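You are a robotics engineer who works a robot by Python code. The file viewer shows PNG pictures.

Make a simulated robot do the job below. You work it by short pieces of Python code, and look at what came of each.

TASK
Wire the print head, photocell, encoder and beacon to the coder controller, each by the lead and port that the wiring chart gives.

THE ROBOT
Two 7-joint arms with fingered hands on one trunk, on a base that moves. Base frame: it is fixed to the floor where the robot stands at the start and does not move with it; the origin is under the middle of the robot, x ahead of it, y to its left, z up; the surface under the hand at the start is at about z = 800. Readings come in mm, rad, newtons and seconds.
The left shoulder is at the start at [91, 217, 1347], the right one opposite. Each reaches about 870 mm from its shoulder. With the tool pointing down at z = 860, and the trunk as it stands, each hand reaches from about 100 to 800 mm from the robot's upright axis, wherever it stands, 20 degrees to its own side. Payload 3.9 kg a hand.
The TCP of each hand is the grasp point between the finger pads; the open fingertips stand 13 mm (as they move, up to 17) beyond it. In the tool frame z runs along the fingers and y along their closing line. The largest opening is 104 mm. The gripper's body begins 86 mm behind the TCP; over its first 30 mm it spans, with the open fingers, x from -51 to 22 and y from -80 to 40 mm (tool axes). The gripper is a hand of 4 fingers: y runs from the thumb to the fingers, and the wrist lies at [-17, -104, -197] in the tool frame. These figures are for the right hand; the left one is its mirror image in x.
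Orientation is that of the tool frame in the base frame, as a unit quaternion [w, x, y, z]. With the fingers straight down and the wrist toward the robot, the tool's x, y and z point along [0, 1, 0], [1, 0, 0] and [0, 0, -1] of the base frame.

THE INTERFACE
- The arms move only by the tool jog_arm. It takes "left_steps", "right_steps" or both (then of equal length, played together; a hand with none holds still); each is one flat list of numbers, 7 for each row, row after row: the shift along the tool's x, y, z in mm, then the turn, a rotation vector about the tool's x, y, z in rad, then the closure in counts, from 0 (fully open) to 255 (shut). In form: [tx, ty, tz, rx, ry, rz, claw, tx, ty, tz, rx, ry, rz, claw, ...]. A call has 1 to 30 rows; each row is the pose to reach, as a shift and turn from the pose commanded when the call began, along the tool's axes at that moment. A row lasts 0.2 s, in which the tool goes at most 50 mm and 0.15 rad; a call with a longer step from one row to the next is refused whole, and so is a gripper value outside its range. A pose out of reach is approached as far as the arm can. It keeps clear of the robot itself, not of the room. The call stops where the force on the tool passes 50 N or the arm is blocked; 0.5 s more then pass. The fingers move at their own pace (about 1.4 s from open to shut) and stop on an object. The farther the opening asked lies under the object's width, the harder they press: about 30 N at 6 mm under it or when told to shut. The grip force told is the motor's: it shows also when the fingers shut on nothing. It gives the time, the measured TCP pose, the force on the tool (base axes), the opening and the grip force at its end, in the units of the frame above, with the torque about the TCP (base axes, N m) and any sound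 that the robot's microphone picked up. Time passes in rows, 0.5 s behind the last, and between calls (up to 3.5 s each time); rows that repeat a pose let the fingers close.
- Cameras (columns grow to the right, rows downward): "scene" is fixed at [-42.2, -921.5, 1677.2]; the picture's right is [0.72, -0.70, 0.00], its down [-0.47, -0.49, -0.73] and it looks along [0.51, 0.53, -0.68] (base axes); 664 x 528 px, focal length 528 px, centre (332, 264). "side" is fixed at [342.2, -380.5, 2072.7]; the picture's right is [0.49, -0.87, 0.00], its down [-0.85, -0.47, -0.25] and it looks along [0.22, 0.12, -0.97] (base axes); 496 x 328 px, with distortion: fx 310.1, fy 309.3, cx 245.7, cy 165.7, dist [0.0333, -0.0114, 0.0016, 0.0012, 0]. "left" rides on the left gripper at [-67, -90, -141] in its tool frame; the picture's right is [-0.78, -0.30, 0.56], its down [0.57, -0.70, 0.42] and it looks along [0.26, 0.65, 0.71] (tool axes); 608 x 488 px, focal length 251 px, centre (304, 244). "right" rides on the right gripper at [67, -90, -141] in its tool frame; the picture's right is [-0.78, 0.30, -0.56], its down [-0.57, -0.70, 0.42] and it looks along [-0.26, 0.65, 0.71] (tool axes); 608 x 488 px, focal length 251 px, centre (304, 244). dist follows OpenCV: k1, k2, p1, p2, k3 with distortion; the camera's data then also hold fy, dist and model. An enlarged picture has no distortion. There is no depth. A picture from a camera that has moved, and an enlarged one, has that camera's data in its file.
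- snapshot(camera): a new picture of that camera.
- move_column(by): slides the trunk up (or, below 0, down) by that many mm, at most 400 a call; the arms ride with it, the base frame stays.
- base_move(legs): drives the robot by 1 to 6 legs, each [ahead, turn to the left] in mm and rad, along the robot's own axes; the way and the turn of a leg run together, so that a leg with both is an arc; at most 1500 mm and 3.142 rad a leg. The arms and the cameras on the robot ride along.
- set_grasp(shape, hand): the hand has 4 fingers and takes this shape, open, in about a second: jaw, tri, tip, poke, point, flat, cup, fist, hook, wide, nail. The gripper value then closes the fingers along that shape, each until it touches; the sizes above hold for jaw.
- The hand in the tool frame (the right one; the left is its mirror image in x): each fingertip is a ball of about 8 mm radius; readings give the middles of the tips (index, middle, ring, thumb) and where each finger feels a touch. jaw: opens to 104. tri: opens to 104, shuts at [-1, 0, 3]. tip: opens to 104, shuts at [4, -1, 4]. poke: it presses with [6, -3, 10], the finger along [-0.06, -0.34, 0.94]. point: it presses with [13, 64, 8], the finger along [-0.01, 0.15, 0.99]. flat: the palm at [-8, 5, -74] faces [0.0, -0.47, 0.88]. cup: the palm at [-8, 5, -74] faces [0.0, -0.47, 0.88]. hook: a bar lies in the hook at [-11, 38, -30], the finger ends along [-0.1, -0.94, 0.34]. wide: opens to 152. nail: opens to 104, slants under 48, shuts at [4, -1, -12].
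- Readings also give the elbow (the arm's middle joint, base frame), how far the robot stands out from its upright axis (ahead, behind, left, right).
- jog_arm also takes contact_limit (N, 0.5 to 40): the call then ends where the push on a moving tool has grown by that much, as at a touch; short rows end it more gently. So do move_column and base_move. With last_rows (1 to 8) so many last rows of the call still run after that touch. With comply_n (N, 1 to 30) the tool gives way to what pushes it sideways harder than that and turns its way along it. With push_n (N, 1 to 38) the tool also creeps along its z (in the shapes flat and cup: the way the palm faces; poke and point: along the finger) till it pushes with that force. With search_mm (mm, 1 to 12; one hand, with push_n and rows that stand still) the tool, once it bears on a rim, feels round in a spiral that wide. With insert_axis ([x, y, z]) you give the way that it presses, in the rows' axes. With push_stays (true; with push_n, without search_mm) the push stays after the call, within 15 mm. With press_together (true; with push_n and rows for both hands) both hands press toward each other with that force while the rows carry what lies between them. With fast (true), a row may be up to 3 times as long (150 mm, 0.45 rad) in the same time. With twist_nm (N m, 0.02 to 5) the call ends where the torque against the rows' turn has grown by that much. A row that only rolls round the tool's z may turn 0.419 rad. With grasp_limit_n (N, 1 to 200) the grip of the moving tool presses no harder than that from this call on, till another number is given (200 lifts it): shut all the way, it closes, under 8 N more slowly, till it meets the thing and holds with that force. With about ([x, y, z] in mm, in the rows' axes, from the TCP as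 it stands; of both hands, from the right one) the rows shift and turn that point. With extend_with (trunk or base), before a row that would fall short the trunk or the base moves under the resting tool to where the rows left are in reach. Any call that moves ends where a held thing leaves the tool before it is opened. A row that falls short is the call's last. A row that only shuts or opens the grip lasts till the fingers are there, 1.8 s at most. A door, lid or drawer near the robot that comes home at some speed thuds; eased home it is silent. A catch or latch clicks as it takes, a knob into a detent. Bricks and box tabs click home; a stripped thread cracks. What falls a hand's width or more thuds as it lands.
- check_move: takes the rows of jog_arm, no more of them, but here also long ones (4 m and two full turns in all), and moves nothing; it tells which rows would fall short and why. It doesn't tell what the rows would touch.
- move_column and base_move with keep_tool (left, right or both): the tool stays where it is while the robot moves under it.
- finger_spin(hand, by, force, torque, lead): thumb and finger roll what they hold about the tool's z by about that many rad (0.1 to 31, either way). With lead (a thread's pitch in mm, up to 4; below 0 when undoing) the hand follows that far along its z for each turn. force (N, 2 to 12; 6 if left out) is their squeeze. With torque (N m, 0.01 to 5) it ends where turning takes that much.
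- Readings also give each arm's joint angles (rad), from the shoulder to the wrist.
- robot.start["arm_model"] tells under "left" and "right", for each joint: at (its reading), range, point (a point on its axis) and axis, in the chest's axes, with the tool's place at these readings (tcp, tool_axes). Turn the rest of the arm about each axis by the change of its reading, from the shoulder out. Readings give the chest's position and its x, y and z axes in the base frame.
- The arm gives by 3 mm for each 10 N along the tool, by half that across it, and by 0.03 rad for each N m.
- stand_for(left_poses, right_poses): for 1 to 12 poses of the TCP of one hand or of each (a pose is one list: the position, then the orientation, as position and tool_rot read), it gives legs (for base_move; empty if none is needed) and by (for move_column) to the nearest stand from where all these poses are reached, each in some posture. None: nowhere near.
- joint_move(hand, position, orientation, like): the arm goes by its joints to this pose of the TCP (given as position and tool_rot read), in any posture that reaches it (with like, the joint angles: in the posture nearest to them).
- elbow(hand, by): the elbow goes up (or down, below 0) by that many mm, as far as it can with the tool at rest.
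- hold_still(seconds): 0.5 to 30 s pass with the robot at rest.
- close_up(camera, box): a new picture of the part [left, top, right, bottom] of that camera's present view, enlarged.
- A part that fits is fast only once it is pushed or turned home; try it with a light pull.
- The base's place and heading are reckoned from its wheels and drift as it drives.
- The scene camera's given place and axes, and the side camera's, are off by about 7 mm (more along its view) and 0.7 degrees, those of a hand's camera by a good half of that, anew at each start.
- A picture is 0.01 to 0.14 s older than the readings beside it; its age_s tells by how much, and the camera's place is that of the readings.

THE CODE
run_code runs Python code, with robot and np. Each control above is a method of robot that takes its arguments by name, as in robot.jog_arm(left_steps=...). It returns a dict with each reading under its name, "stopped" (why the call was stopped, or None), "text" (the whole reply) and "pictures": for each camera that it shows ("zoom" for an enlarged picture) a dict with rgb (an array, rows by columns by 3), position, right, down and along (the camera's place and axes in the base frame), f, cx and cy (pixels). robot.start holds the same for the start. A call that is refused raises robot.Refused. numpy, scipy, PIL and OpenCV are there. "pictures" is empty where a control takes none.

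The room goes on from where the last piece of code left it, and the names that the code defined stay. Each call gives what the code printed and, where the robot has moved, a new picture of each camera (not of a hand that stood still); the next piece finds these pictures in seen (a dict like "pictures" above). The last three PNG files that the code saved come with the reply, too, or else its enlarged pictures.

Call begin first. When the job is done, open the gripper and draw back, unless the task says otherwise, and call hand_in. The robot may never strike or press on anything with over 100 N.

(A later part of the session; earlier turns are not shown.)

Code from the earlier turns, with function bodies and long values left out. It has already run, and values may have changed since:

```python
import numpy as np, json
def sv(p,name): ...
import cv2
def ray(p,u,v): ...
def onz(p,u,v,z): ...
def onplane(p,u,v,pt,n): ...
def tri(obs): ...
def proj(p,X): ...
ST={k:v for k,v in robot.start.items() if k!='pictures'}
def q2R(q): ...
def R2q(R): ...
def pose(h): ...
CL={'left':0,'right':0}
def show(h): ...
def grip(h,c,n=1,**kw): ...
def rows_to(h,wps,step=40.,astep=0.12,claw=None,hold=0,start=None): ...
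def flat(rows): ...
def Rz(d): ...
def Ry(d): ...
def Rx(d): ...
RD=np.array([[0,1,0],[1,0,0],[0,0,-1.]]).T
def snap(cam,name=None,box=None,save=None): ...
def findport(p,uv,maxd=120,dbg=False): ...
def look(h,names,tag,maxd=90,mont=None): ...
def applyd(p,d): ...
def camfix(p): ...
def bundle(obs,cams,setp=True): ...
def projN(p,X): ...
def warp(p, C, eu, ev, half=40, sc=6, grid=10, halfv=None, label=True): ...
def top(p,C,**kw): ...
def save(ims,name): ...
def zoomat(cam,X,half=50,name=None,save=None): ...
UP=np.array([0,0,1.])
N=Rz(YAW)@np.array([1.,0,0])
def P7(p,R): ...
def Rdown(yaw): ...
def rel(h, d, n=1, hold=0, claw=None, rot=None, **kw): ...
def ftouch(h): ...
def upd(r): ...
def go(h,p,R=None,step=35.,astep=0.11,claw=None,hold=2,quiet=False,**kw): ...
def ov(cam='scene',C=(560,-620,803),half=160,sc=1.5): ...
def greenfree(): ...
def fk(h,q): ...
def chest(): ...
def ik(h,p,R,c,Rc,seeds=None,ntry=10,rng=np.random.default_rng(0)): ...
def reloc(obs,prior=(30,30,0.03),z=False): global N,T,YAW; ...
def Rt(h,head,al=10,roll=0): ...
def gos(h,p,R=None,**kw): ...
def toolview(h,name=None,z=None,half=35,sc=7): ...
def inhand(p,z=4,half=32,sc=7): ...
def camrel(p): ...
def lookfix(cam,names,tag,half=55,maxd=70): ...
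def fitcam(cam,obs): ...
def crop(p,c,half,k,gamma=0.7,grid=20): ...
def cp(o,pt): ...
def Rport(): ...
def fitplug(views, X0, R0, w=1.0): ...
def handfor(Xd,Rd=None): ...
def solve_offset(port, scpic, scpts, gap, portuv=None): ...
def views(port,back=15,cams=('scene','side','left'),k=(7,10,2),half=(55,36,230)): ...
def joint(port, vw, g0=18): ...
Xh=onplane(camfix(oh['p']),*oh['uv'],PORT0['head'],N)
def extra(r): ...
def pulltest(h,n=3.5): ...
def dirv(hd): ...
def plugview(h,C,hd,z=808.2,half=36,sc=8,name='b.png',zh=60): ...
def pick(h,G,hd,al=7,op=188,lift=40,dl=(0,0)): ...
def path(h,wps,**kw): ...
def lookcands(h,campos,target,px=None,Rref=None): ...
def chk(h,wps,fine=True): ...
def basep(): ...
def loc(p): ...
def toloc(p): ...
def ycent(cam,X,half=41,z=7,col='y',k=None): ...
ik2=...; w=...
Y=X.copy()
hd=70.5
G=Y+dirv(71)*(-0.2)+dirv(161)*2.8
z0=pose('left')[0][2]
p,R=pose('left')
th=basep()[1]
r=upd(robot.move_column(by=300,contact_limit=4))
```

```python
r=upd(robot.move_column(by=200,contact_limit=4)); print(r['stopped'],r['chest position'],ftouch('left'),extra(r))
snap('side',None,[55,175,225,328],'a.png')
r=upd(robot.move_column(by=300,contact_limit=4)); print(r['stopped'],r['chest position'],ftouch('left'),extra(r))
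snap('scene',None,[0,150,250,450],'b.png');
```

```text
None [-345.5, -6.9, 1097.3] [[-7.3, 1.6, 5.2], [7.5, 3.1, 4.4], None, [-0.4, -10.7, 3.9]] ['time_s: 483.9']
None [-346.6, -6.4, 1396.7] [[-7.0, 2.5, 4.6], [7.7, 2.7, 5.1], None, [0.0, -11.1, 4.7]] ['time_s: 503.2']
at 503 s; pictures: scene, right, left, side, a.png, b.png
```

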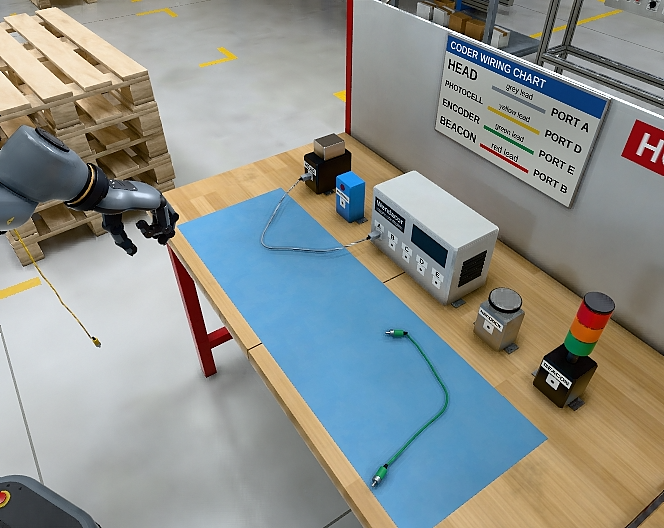

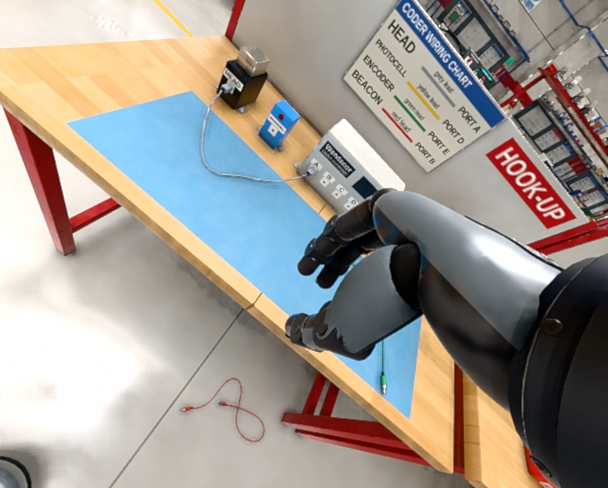

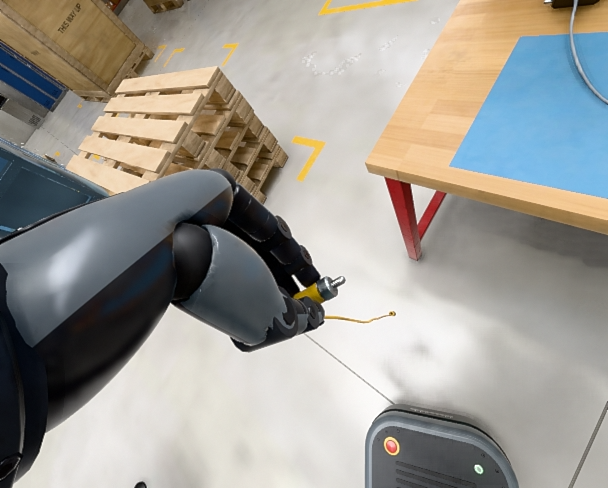

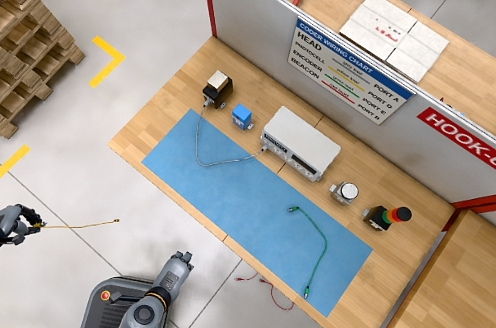

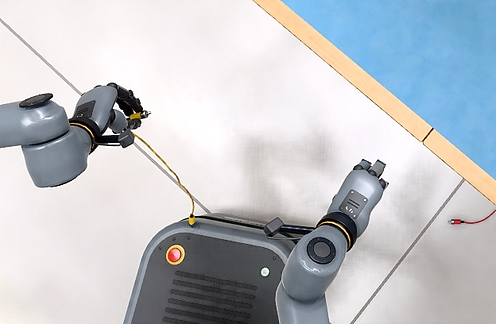

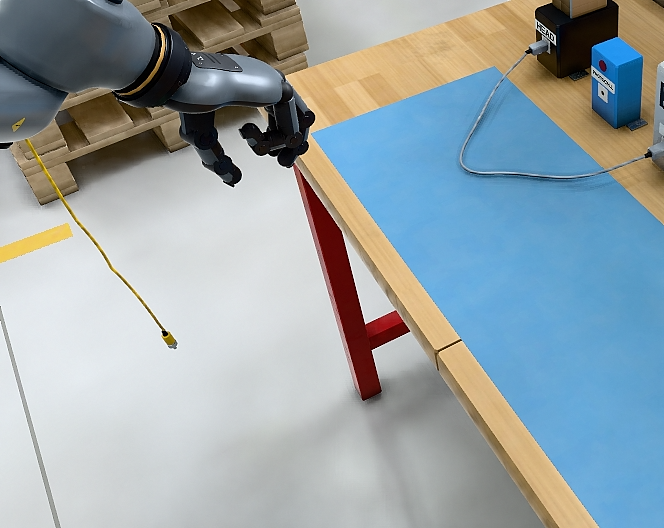

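```python
def blob(cam,X,half,col='y',mm=8):
    p=zoomat(cam,X,half);im=p['rgb'].astype(int)
    if col=='y': m=(im[...,0]>im[...,2]+45)&(im[...,1]>im[...,2]+30)&(im[...,2]<0.45*im[...,0])
    elif col=='r': m=(im[...,0]>im[...,1]+40)&(im[...,0]>im[...,2]+40)&(im[...,1]<0.45*im[...,0])
    else: m=(im[...,1]>im[...,0]+35)&(im[...,1]>im[...,2]+12)
    q=camfix(p);k=max(3,int(mm*q['f']/np.linalg.norm(q['position']-X)))
    m=cv2.morphologyEx(m.astype(np.uint8),cv2.MORPH_OPEN,cv2.getStructuringElement(cv2.MORPH_ELLIPSE,(k,k)))
    n,lab,st,ce=cv2.connectedComponentsWithStats(m)
    if n<2: return None,p
    pr=proj(q,X);i=1+np.argmin(np.linalg.norm(ce[1:]-pr,axis=1))
    return ce[i]+.5,p
X0=pose('left')[0]-UP*690
for i in range(12):
    uv,p=blob('scene',X0,55)
    print(ST['time_s'],None if uv is None else onplane(camfix(p),*uv,X0,np.array([0.15,1,0])).round(0))
    upd(robot.hold_still(seconds=0.5 if i!=5 else 10))
def Rhang(h,psi,al=6):
    A_=-UP;U=-dirv(psi);c_,s_=np.cos(np.radians(al)),np.sin(np.radians(al))
    x=(c_*A_+s_*U)*(1 if h=='right' else -1); z=s_*A_-c_*U
    return np.array([x,np.cross(z,x),z]).T
cz=chest()[0][2];th=basep()[1]
for psi in(-20,10,40):
    o=ik2('right',loc([500,-30,cz-380]),Rhang('right',th+psi),10)
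    print(psi,[(k[1].round(2).tolist(),round(k[2],2)) for k in o[:2]])
print(ST['right_joint angles'])
```

```text
503.2 [ 38. 196. 530.]
507.7 [ 93. 188. 539.]
508.6 [ 32. 197. 528.]
509.4 [ 99. 187. 542.]
510.2 [ 29. 198. 526.]
511.1 [102. 187. 543.]
521.4 [ 63. 193. 537.]
522.2 [ 70. 192. 530.]
523.0 [ 70. 192. 537.]
523.9 [ 65. 192. 534.]
524.5 [ 66. 192. 534.]
525.0 [ 66. 192. 534.]
-20 [([0.02, 0.49, -0.98, 1.65, -1.54, -0.67, 0.47], np.float64(0.87)), ([0.05, 0.51, -1.01, 1.65, -1.52, -0.7, 0.47], np.float64(0.86))]
10 [([-0.17, 0.48, -0.73, 1.77, -0.36, 0.2, -0.92], np.float64(0.74)), ([0.63, 0.95, -1.49, 1.68, -1.79, -0.62, 1.26], np.float64(0.84))]
40 [([0.32, 0.87, -1.11, 1.58, -0.13, 0.67, -0.76], np.float64(0.93)), ([0.76, 1.02, -1.67, 1.74, 0.64, 0.68, -1.3], np.float64(0.78))]
[1.515, 2.11, -2.159, 2.442, 0.513, -0.738, 1.506]
at 526 s; pictures: scene, side, 801_zoom.png, 804_zoom.png, 807_zoom.png
```

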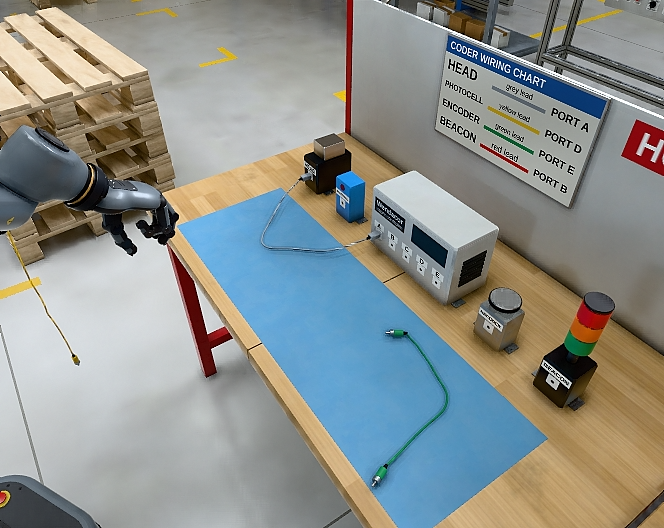

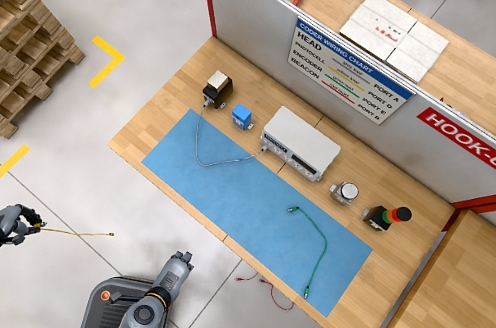

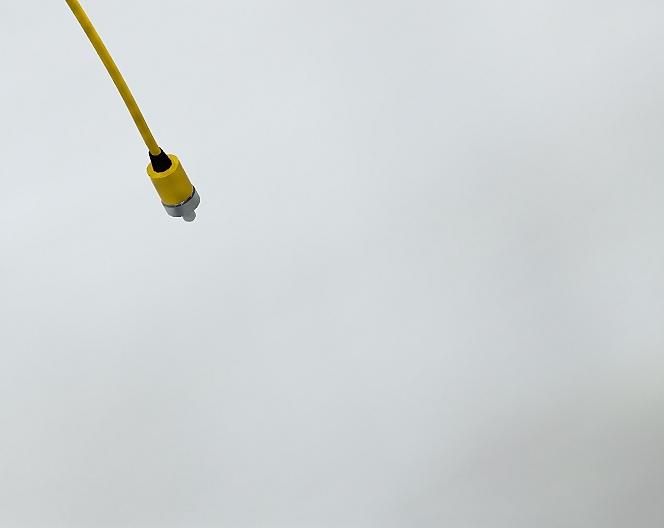

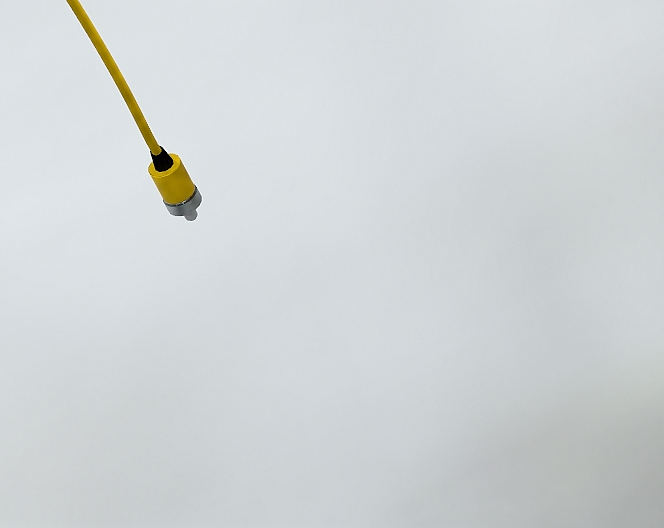

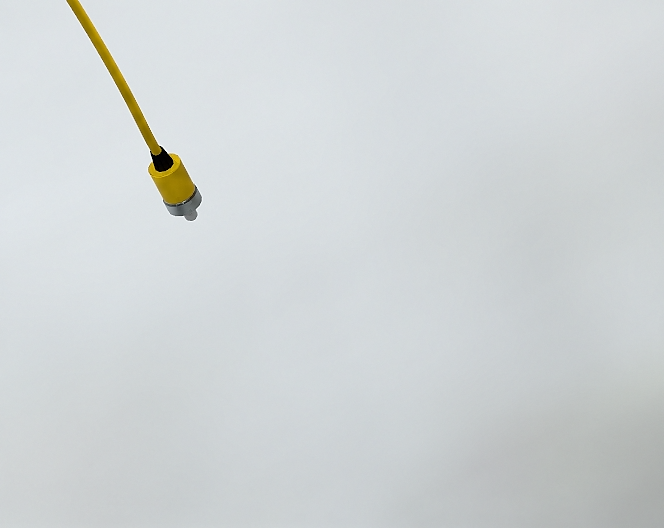

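```python
def Rup(h,th,pitch): return Rz(th)@Ry(-pitch)@RD
path('left',[(loc([530,30,cz-100]),Rup('left',th,25)),(loc([560,10,cz+120]),Rup('left',th,55)),(loc([530,0,cz+300]),Rup('left',th,75))],step=15,astep=0.06)
print(ftouch('left'),ST['left_elbow'])
Xh=pose('left')[0]+dirv(th+90)*20-UP*650
psi=th+35
pre=Xh-dirv(psi)*110+UP*25
w=[(loc([480,-330,cz-330]),Rz(th)@Ry(-50)@RD),(pre,Rhang('right',psi))]
print(chk('right',w))
print(chk('right',w+[(Xh,Rhang('right',psi))]))
```

```text
left p [ 158.9  184.9 1359.3] x [-0.31  0.95  0.01] z [ 0.52  0.18 -0.83] F [0.3, 0.6, -0.7] T [-0.03, 0.01, -0.03] gap 0.1 gf 2.9 stop stopped in row 6 (left hand): the held thing left the tool; the commanded pose is now the measured one
Traceback (most recent call last):
  File "code94", line 3, in <module>
    path('left',[(loc([530,30,cz-100]),Rup('left',th,25)),(loc([560,10,cz+120]),Rup('left',th,55)),(loc([530,0,cz+300]),Rup('left',th,75))],step=15,astep=0.06)
    ~~~~^^^^^^^^^^^^^^^^^^^^^^^^^^^^^^^^^^^^^^^^^^^^^^^^^^^^^^^^^^^^^^^^^^^^^^^^^^^^^^^^^^^^^^^^^^^^^^^^^^^^^^^^^^^^^^^^^^^^^^^^^^^^^^^^^^^^^^^^^^^^^^^^^^^^^^^
  File "code77", line 7, in path
    if r['stopped']: raise RuntimeError(r['stopped'])
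                     ^^^^^^^^^^^^^^^^^^^^^^^^^^^^^^^^
RuntimeError: stopped in row 6 (left hand): the held thing left the tool; the commanded pose is now the measured one
at 531 s; pictures: scene, left, side
```

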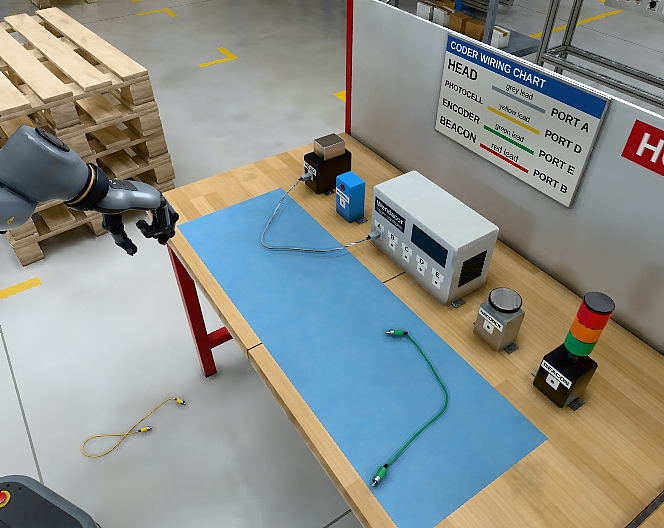

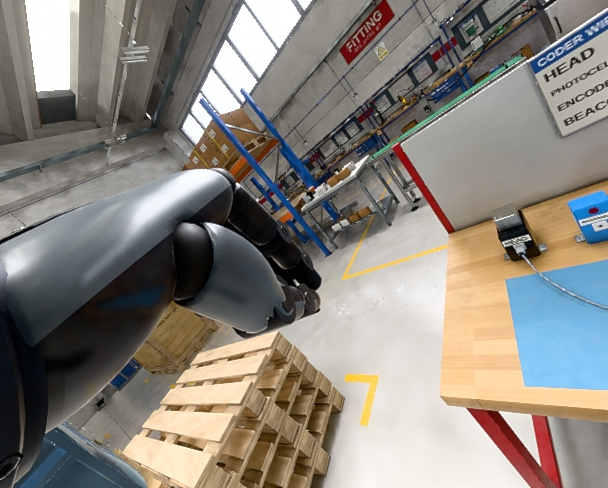

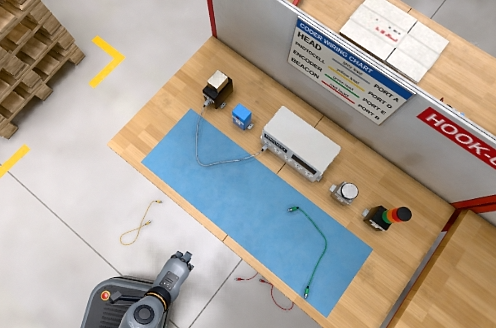

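```python
grip('left',0,grasp_limit_n=200)
r=upd(robot.set_grasp(shape='nail',hand='right'));CL['right']=0
sc=snap('scene');Pq=np.array([200,-200,1100.]);v=Pq-camfix(sc)['position'];v/=np.linalg.norm(v)
az=np.degrees(np.arctan2(v[1],v[0])); print(az)
gos('right',Pq,Rdown(az-90))
ims=[]
for cc in[120,150,175,195,215,255]:
    r=grip('right',cc,2); print(cc,r['right_finger_gap'],r['right_fingertips'])
    if cc in(150,195,215):
        p,R=pose('right');a=zoomat('scene',p,60); ims.append(warp(a,p+UP*25,R[:,1],UP,half=50,halfv=55,sc=4.2,grid=10))
save(ims,'a.png')
```

```text
71.47613252626864
right p [ 199.3 -200.4 1100. ] x [ 0.32  0.95 -0.  ] z [-0. -0. -1.] F [-0.5, 0.0, -0.4] T [0.0, -0.01, -0.02] gap 95.0 gf 0.0 stop None
120 54.7 [[9.8, 33.4, -7.5], [-11.2, -2.3, -46.3], [-29.8, -7.1, -54.0], [-0.3, -35.2, -8.3]]
150 43.2 [[9.7, 27.5, -12.1], [-11.2, -2.3, -46.3], [-29.8, -7.1, -54.0], [-0.3, -29.8, -13.0]]
175 32.0 [[9.0, 22.9, -11.8], [-11.2, -2.3, -46.3], [-29.8, -7.1, -54.0], [1.7, -24.5, -12.7]]
195 25.2 [[9.4, 19.1, -12.2], [-11.2, -2.3, -46.3], [-29.8, -7.1, -54.0], [-0.7, -21.3, -12.8]]
215 15.0 [[9.6, 15.9, -11.6], [-11.2, -2.3, -46.3], [-29.8, -7.1, -54.0], [-0.1, -16.8, -13.0]]
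255 0.0 [[7.1, 0.6, -13.1], [-11.4, -3.4, -49.4], [-29.7, -6.6, -57.2], [-2.3, -6.0, -14.8]]
at 551 s; pictures: scene, right, left, side, a.png
```

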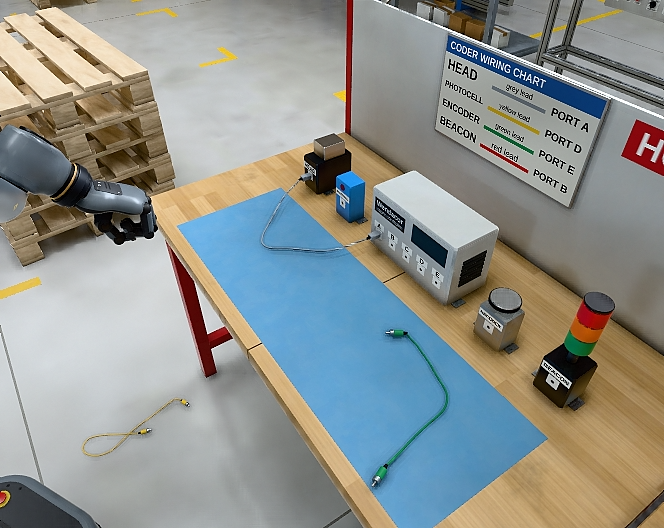

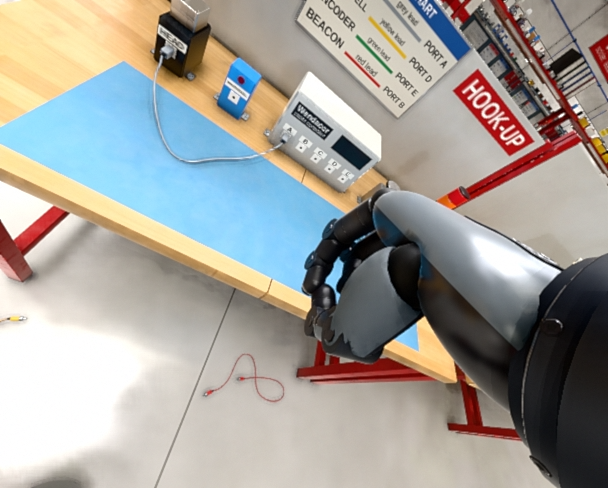

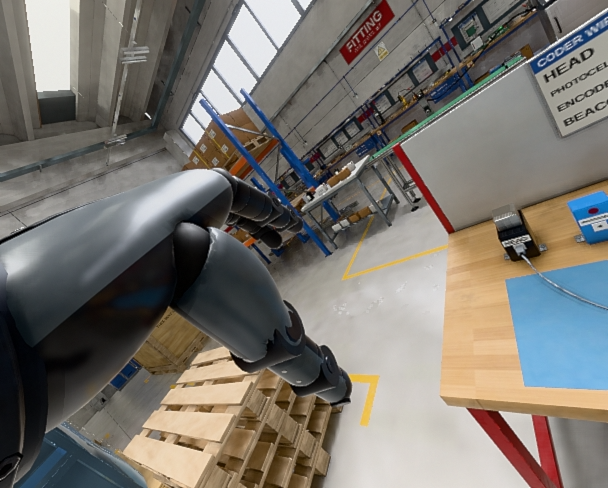

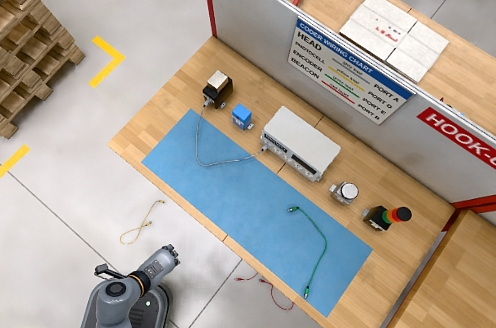

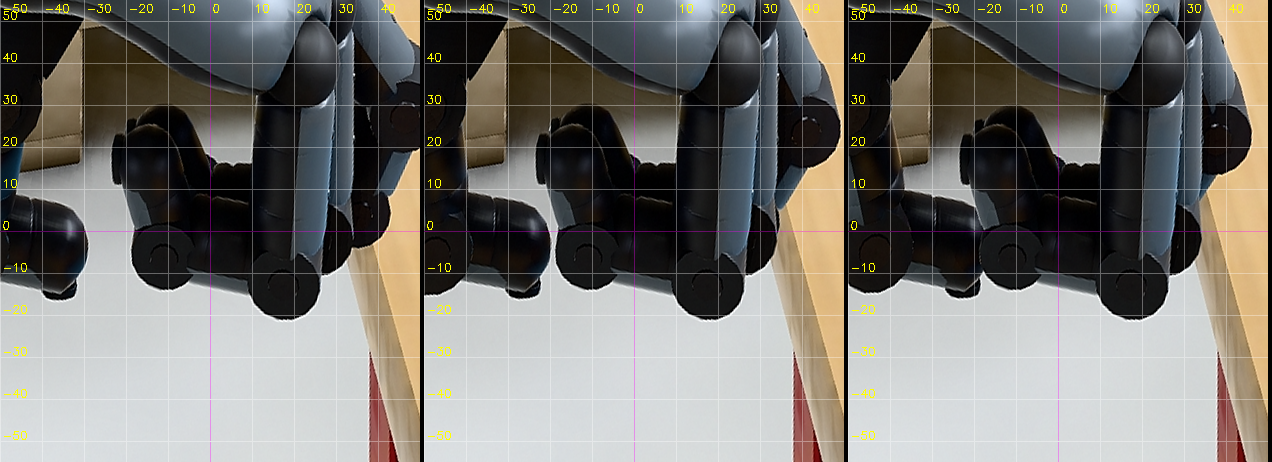

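```python
grip('right',0); upd(robot.set_grasp(shape='tri',hand='right')); grip('right',185); grip('left',185)
th=basep()[1];cz=chest()[0][2]
path('right',[(loc([400,-450,cz-270]),Rdown(th-20))])
path('left',[(loc([480,170,cz-280]),Rdown(th+20))])
r=upd(robot.base_move(legs=[[110,0],[0,-0.25]])); print(r['stopped'],r['robot x, y, heading'])
print('N hands',pose('left')[0]@N,pose('right')[0]@N,pose('right')[0],ST['right_elbow'])
s=snap('side',None,[80,160,200,280]); save([top(s,[220,180,7],half=250,sc=1.6,grid=50)],'a.png')
```

```text
right p [ 175.  -306.2 1128.3] x [ 0.03  1.   -0.  ] z [ 0. -0. -1.] F [0.1, 0.1, 0.5] T [-0.02, -0.03, -0.02] gap 28.1 gf 0.0 stop None
left p [  55.3  304.  1118.8] x [-0.62  0.79 -0.  ] z [ 0. -0. -1.] F [-0.4, -0.7, -0.9] T [-0.01, 0.03, 0.02] gap 27.7 gf 0.1 stop None
None [-241.9, 26.3, 0.062]
N hands 179.61733952125996 249.88228497208019 [ 184.2 -394.7 1128.1] [-216.2, -453.1, 1498.0]
at 569 s; pictures: scene, right, left, side, a.png
```

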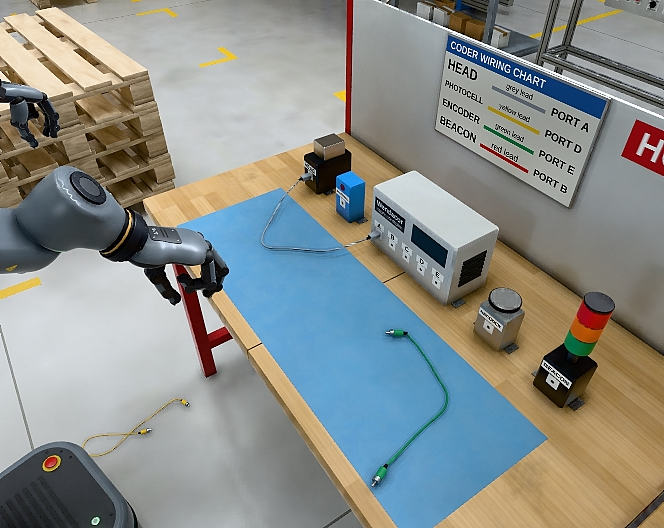

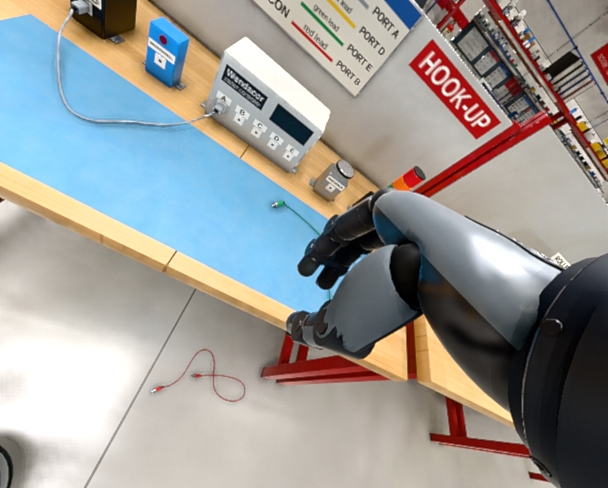

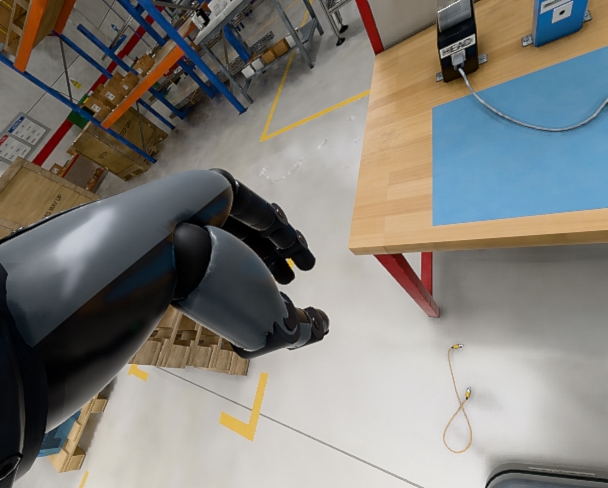

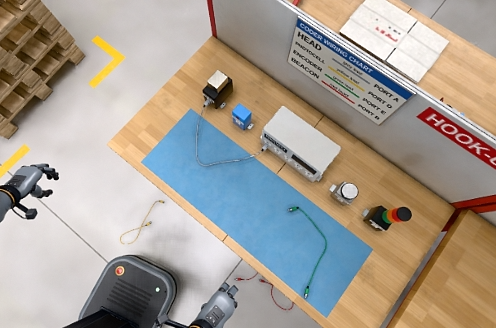

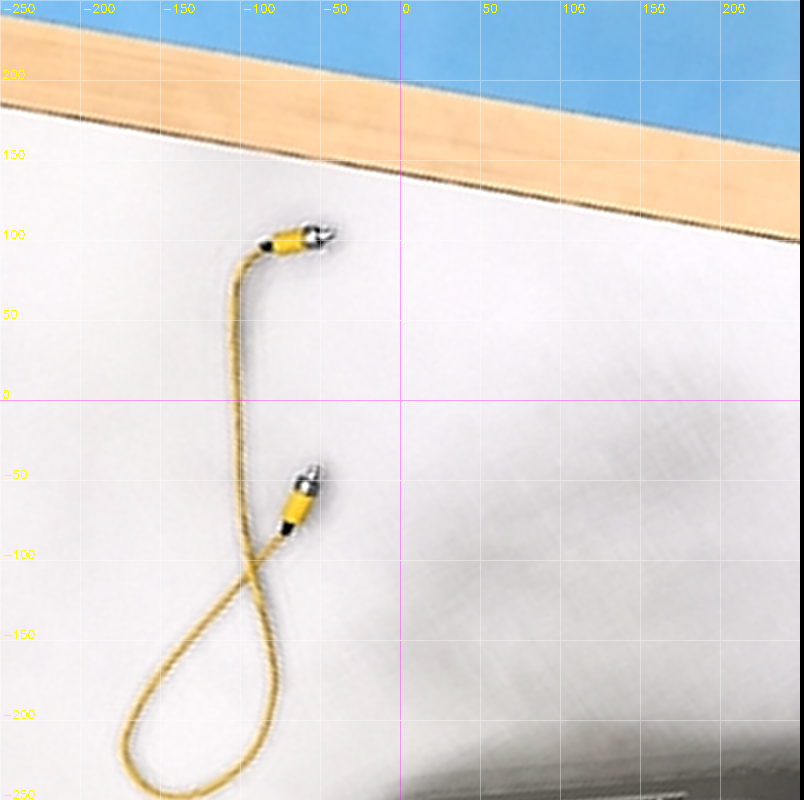

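```python
th=basep()[1]
path('right',[(loc([320,-520,cz-270]),Rdown(th-40))]); print(pose('right')[0]@N)
r=upd(robot.move_column(by=-400)); r=upd(robot.move_column(by=-400)); print(r['stopped'],r['chest position'],r['left_position'],r['right_position'])
l=snap('left');X,p=ycent('left',np.array([321,245,7.]),50);print(X,toloc(X))
Y=X.copy();hd=-82
path('left',[(np.r_[Y[:2],95]-dirv(hd)*35+dirv(hd+90)*22,Rt('left',hd,2))])
print(toloc(ST['left_elbow']),ST['left_joint angles'])
plugview('left',Y,hd,z=7.3);
```

```text
right p [ 112.  -471.5 1129.2] x [ 0.59  0.8  -0.  ] z [ 0. -0. -1.] F [0.0, 0.3, -0.5] T [0.0, -0.03, 0.02] gap 28.1 gf 0.0 stop None
192.10095182342377
None [-241.8, 27.0, 598.3] [224.1, 228.7, 319.7] [111.7, -471.3, 329.0]
[328.35 234.43   7.  ] [582.05 172.4    7.  ]
left p [342.1 271.7  94.5] x [-0.14  0.99 -0.03] z [-0.   -0.03 -1.  ] F [-0.7, -0.9, 0.2] T [0.01, 0.0, 0.01] gap 27.7 gf 0.0 stop None
[285.25 406.81 497.8 ] [0.885, 0.906, -1.365, 1.332, -2.503, 0.646, -1.941]
at 584 s; pictures: scene, right, left, side, b.png
```

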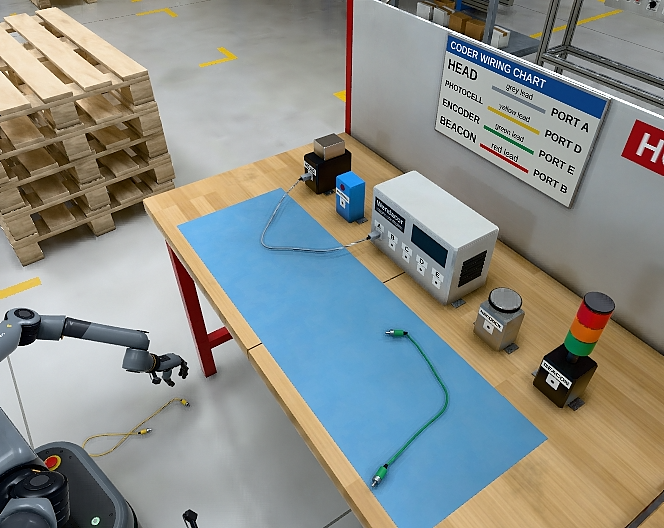

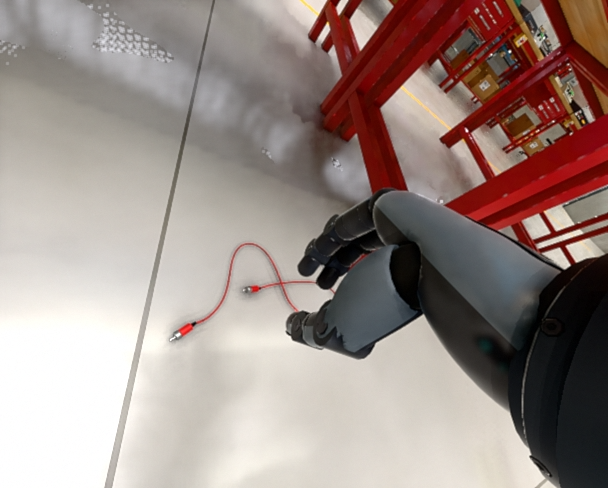

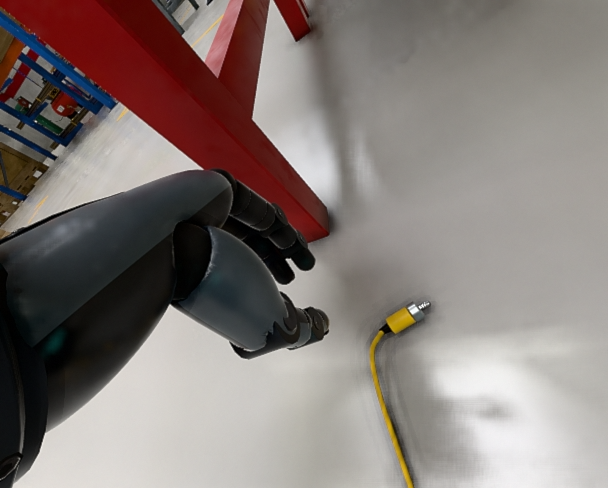

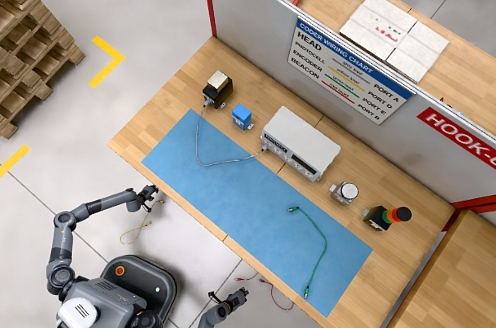

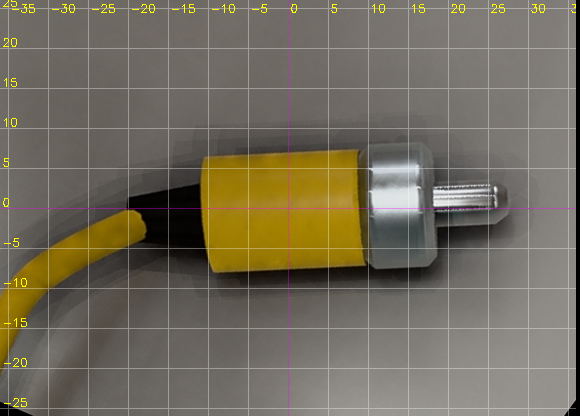

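```python
G=Y+dirv(hd)*3.3; G[2]=0; hd=-80
gos('left',G+[0,0,40],Rt('left',hd,6),step=15,hold=4)
p,R=pose('left'); print(p-G); plugview('left',p,hd,z=7.3);
```

```text
left p [329.1 231.3  36.8] x [-0.17  0.98 -0.11] z [ 0.02 -0.11 -0.99] F [0.3, 0.7, -0.5] T [0.0, -0.01, 0.0] gap 27.7 gf 0.1 stop None
[ 0.29  0.14 36.8 ]
at 586 s; pictures: scene, left, side, b.png
```

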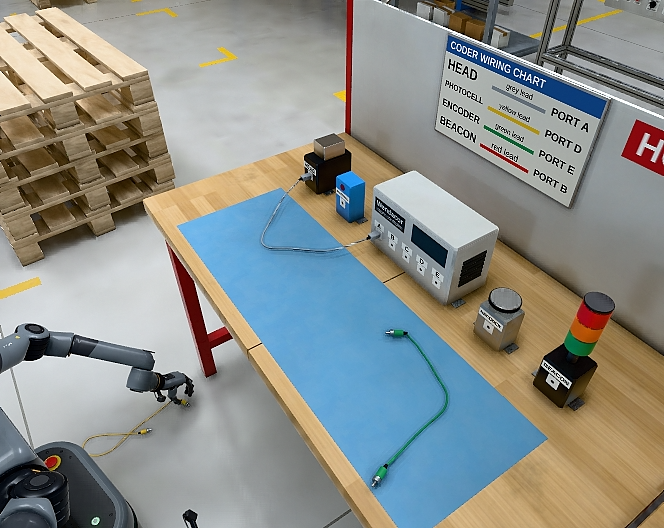

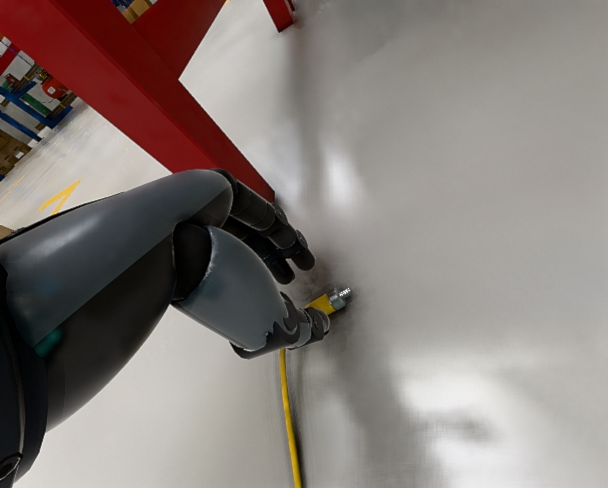

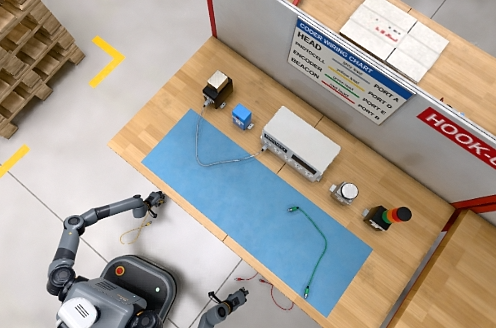

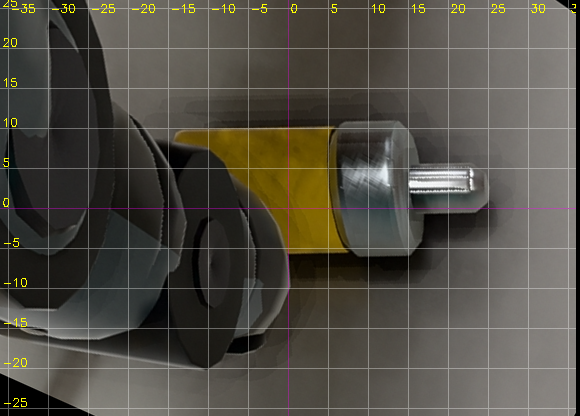

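```python
rel('left',dirv(hd)*0.9+dirv(hd+90)*1.3+UP*-15,3,hold=1)
rel('left',[0,0,-20],20,contact_limit=2.0)
if pose('left')[0][2]>19: raise RuntimeError('high')
rel('left',[0,0,0.3],1)
r=grip('left',255,2,grasp_limit_n=15); show('left'); print(r['left_fingertips'],ftouch('left'))
rel('left',[-20,0,40],8,hold=3); print(ST['left_fingertips'])
def gripimg(h):
    b=[272,245,372,325] if h=='left' else [236,245,336,325]
    return snap(h,None,b)
ims=[gripimg('left')['rgb']]
for i in range(2):
    r=upd(robot.hold_still(seconds=8)); print(r['left_finger_gap'],r['left_grip_force'],r['left_fingertips'],ftouch('left'))
ims.append(gripimg('left')['rgb']); save(ims,'a.png')
```

```text
left p [332.  230.9  23.2] x [-0.17  0.98 -0.11] z [ 0.02 -0.11 -0.99] F [0.4, -0.2, -0.1] T [0.03, 0.01, 0.02] gap 27.7 gf 0.1 stop None
left p [333.2 229.3  15. ] x [-0.17  0.98 -0.11] z [ 0.03 -0.11 -0.99] F [-0.7, -0.1, 1.5] T [0.03, -0.05, 0.04] gap 27.3 gf 0.1 stop stopped in row 14 (left hand): the force on the tool changed by as much as was asked; the commanded pose now lies on the row's line, as far along as the tool got
    left_touch: [-, [16.6, 18.7, 11.6], -, -]
left p [332.8 231.   14.3] x [-0.17  0.98 -0.11] z [ 0.03 -0.11 -0.99] F [-1.6, -0.5, 2.2] T [0.05, -0.05, 0.0] gap 26.8 gf 0.1 stop None
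    left_touch: [-, [16.2, 19.8, 13.5], -, -]
left p [332.9 231.1  14.6] x [-0.17  0.98 -0.11] z [ 0.03 -0.11 -0.99] F [0.2, 0.3, 3.1] T [-0.03, 0.0, 0.03] gap 4.5 gf 15.4 stop None
[[-7.6, 8.2, 4.2], [10.8, 7.7, 4.5], [29.4, -6.6, -57.4], [0.9, -16.6, 3.0]] [[-6.7, 4.2, 7.1], [10.5, 2.9, 5.0], None, [1.2, -9.9, 4.8]]
left p [311.5 230.4  52.8] x [-0.17  0.98 -0.11] z [ 0.02 -0.11 -0.99] F [0.6, -0.3, -0.2] T [0.0, 0.0, 0.02] gap 5.1 gf 14.7 stop None
    left_mean force: [0.35, -0.16, -0.15]
    left_touch: [[-6.6, 2.6, 6.4], [11.6, 1.9, 5.6], -, [0.6, -11.2, 5.4]]
[[-7.1, 7.8, 3.4], [10.8, 7.7, 4.5], [30.5, -4.0, -65.4], [-0.1, -15.9, 3.1]]
4.4 15.0 [[-6.9, 6.9, 4.2], [10.8, 7.7, 4.5], [30.5, -4.0, -65.4], [0.9, -15.9, 3.1]] [[-7.1, 3.1, 6.8], [11.0, 2.0, 4.8], None, [1.0, -11.1, 4.9]]
4.3 14.5 [[-6.9, 6.9, 4.2], [10.8, 7.7, 4.5], [30.5, -4.0, -65.4], [-0.1, -16.1, 3.5]] [[-6.6, 3.0, 6.1], [10.8, 3.0, 4.5], None, [0.5, -11.5, 4.9]]
at 611 s; pictures: scene, left, side, a.png
```

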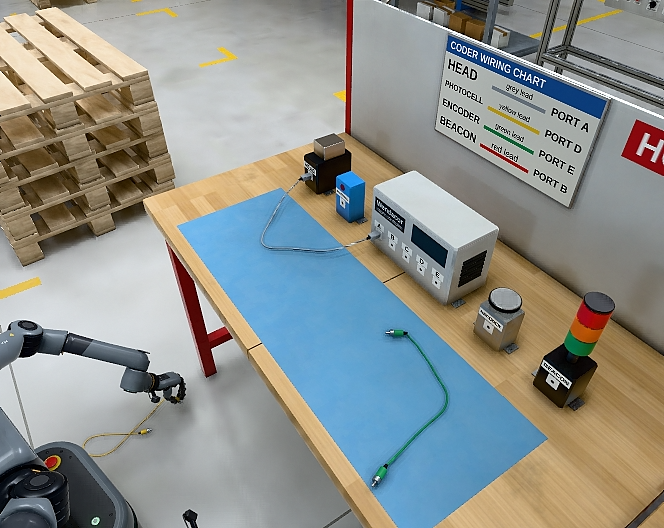

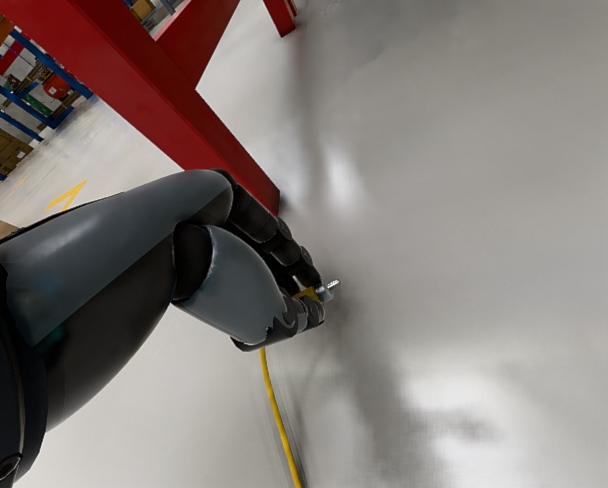

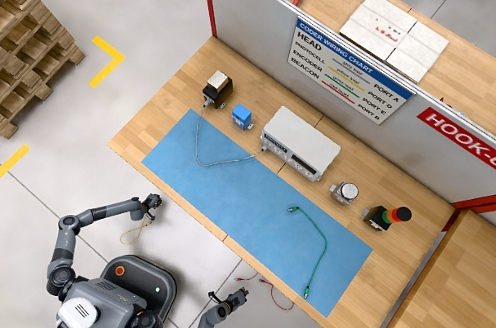

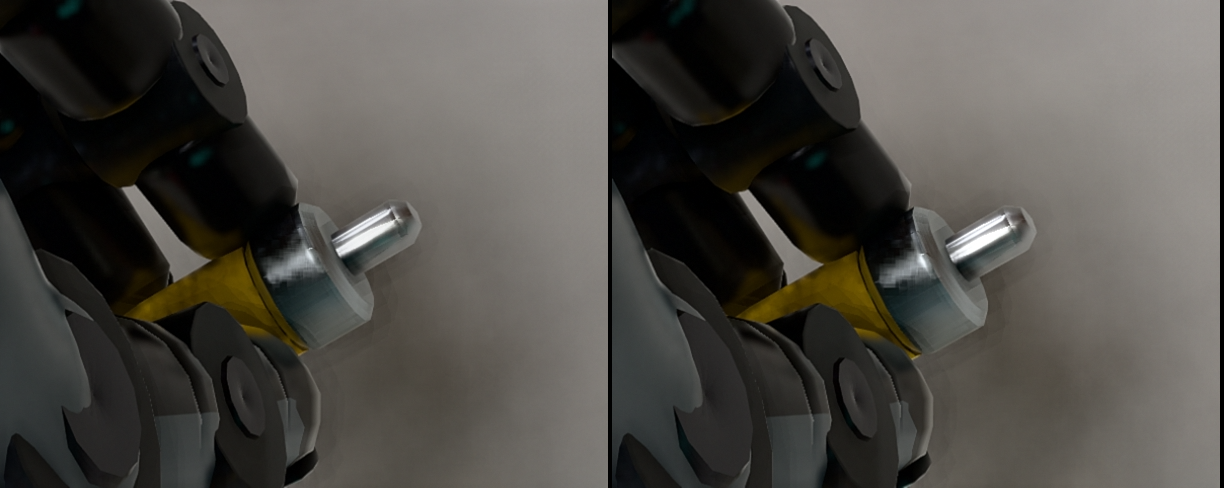

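```python
grip('left',255,1,grasp_limit_n=8)
cz=chest()[0][2];th=basep()[1]
path('left',[(loc([500,110,250]),Rup('left',th,10)),(loc([490,40,cz-100]),Rup('left',th,30))],step=25,astep=0.08)
print('N',pose('left')[0]@N,ST['left_finger_gap'],ST['left_grip_force'],ftouch('left'))
path('left',[(loc([500,10,cz+120]),Rup('left',th,55)),(loc([470,0,cz+290]),Rup('left',th,72))],step=20,astep=0.07)
print('N',pose('left')[0]@N,ST['left_finger_gap'],ST['left_grip_force'],ftouch('left'))
r=upd(robot.move_column(by=350)); r=upd(robot.move_column(by=300)); print(r['stopped'],r['chest position'],ftouch('left'))
sv(gripimg('left'),'a.png')
cz=chest()[0][2]
Xh=pose('left')[0]+dirv(th+90)*22-UP*650
psi=th+35
pre=Xh-dirv(psi)*100+UP*0
w=[(loc([430,-380,cz-330]),Rz(th)@Ry(-50)@RD),(pre,Rhang('right',psi))]
print(chk('right',w+[(Xh,Rhang('right',psi))]))
```

```text
left p [245.2  94.8 499. ] x [-0.06  1.    0.01] z [ 0.5   0.04 -0.86] F [-0.3, 0.1, -0.3] T [0.0, -0.04, 0.01] gap 3.3 gf 8.2 stop None
N 225.03520324998485 3.3 8.2 [[-7.3, 1.6, 7.6], [11.1, 2.8, 6.4], None, [1.0, -11.5, 6.4]]
left p [225.2  54.4 887.5] x [-0.06  1.    0.  ] z [ 0.95  0.06 -0.31] F [0.2, 0.7, -0.1] T [0.02, 0.0, -0.03] gap 3.3 gf 8.3 stop None
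N 212.34737250587042 3.3 8.3 [[-6.4, 1.7, 4.9], [11.1, 3.1, 7.0], None, [1.0, -11.0, 5.5]]
None [-241.4, 27.0, 1247.0] [[-7.5, 2.6, 5.6], [11.7, 2.2, 7.3], None, [0.7, -10.2, 5.7]]
every row is in reach
at 633 s; pictures: scene, right, left, side, a.png
```

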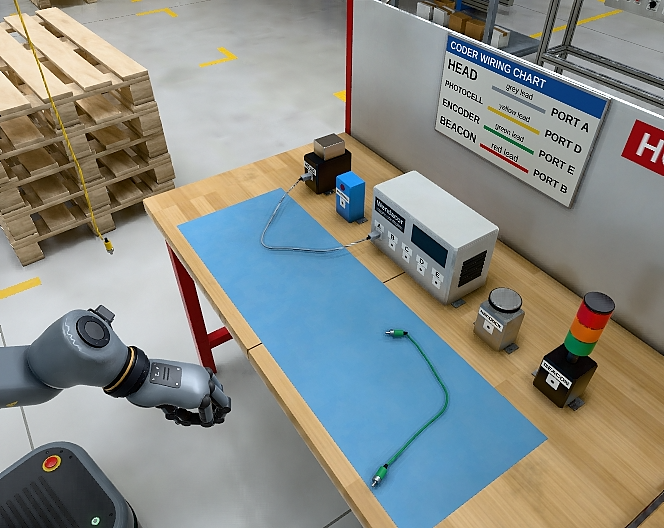

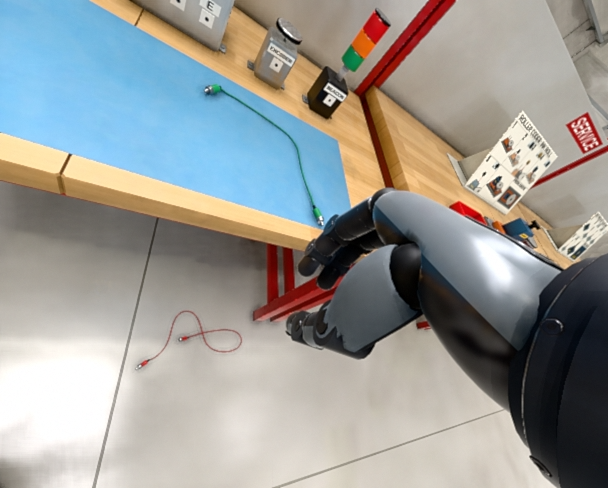

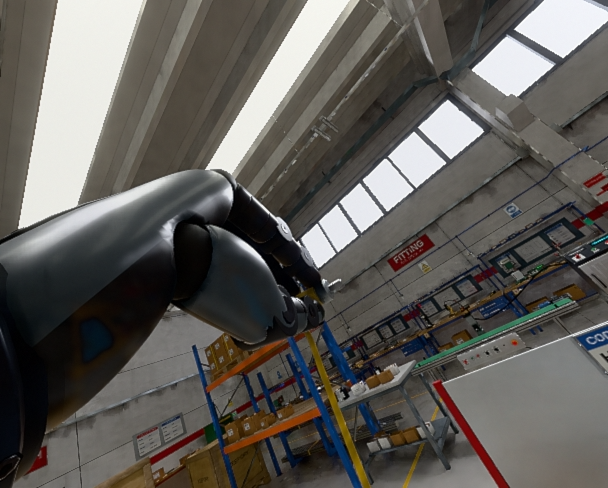

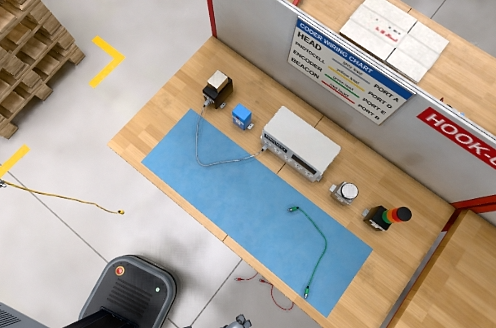

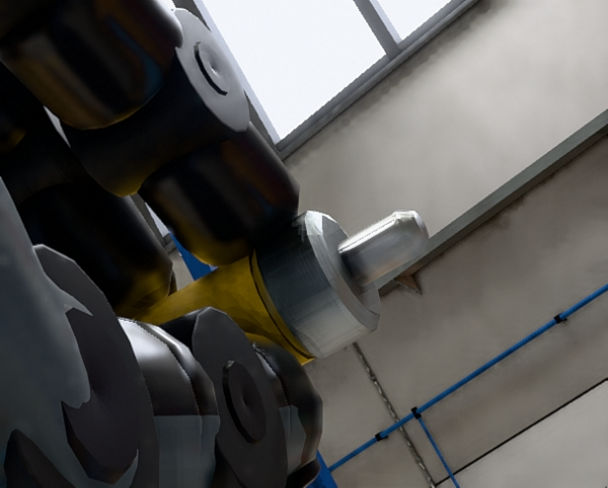

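```python
grip('right',165)
path('right',w,step=30,astep=0.1)
print(ST['right_joint angles'],ST['right_elbow'])
for i in range(8):
    uv,p=blob('right',Xh,80); print(ST['time_s'],None if uv is None else (uv-[p['cx'],p['cy']])/p['f']*200,ST['left_finger_gap'])
    if i>1 and uv is not None and np.linalg.norm((uv-[p['cx'],p['cy']])/p['f']*200-last)<0.3: break
    last=(uv-[p['cx'],p['cy']])/p['f']*200 if uv is not None else np.zeros(2)
    upd(robot.hold_still(seconds=2.3))
sv(p,'a.png');uv1,p1=uv,p
```

```text
right p [145.8  12.9 886.7] x [-0.09 -0.07 -0.99] z [ 0.78  0.62 -0.11] F [-0.1, -0.6, 0.3] T [0.0, -0.01, 0.02] gap 36.0 gf 0.1 stop None
[1.169, 1.065, -2.175, 1.864, -2.004, -0.899, 1.538] [76.1, -378.3, 1211.6]
645.2 [-20.19  70.07] 3.4
647.5 [-20.21  70.08] 3.4
649.8 [-20.21  69.9 ] 3.4
at 650 s; pictures: scene, right, side, a.png
```

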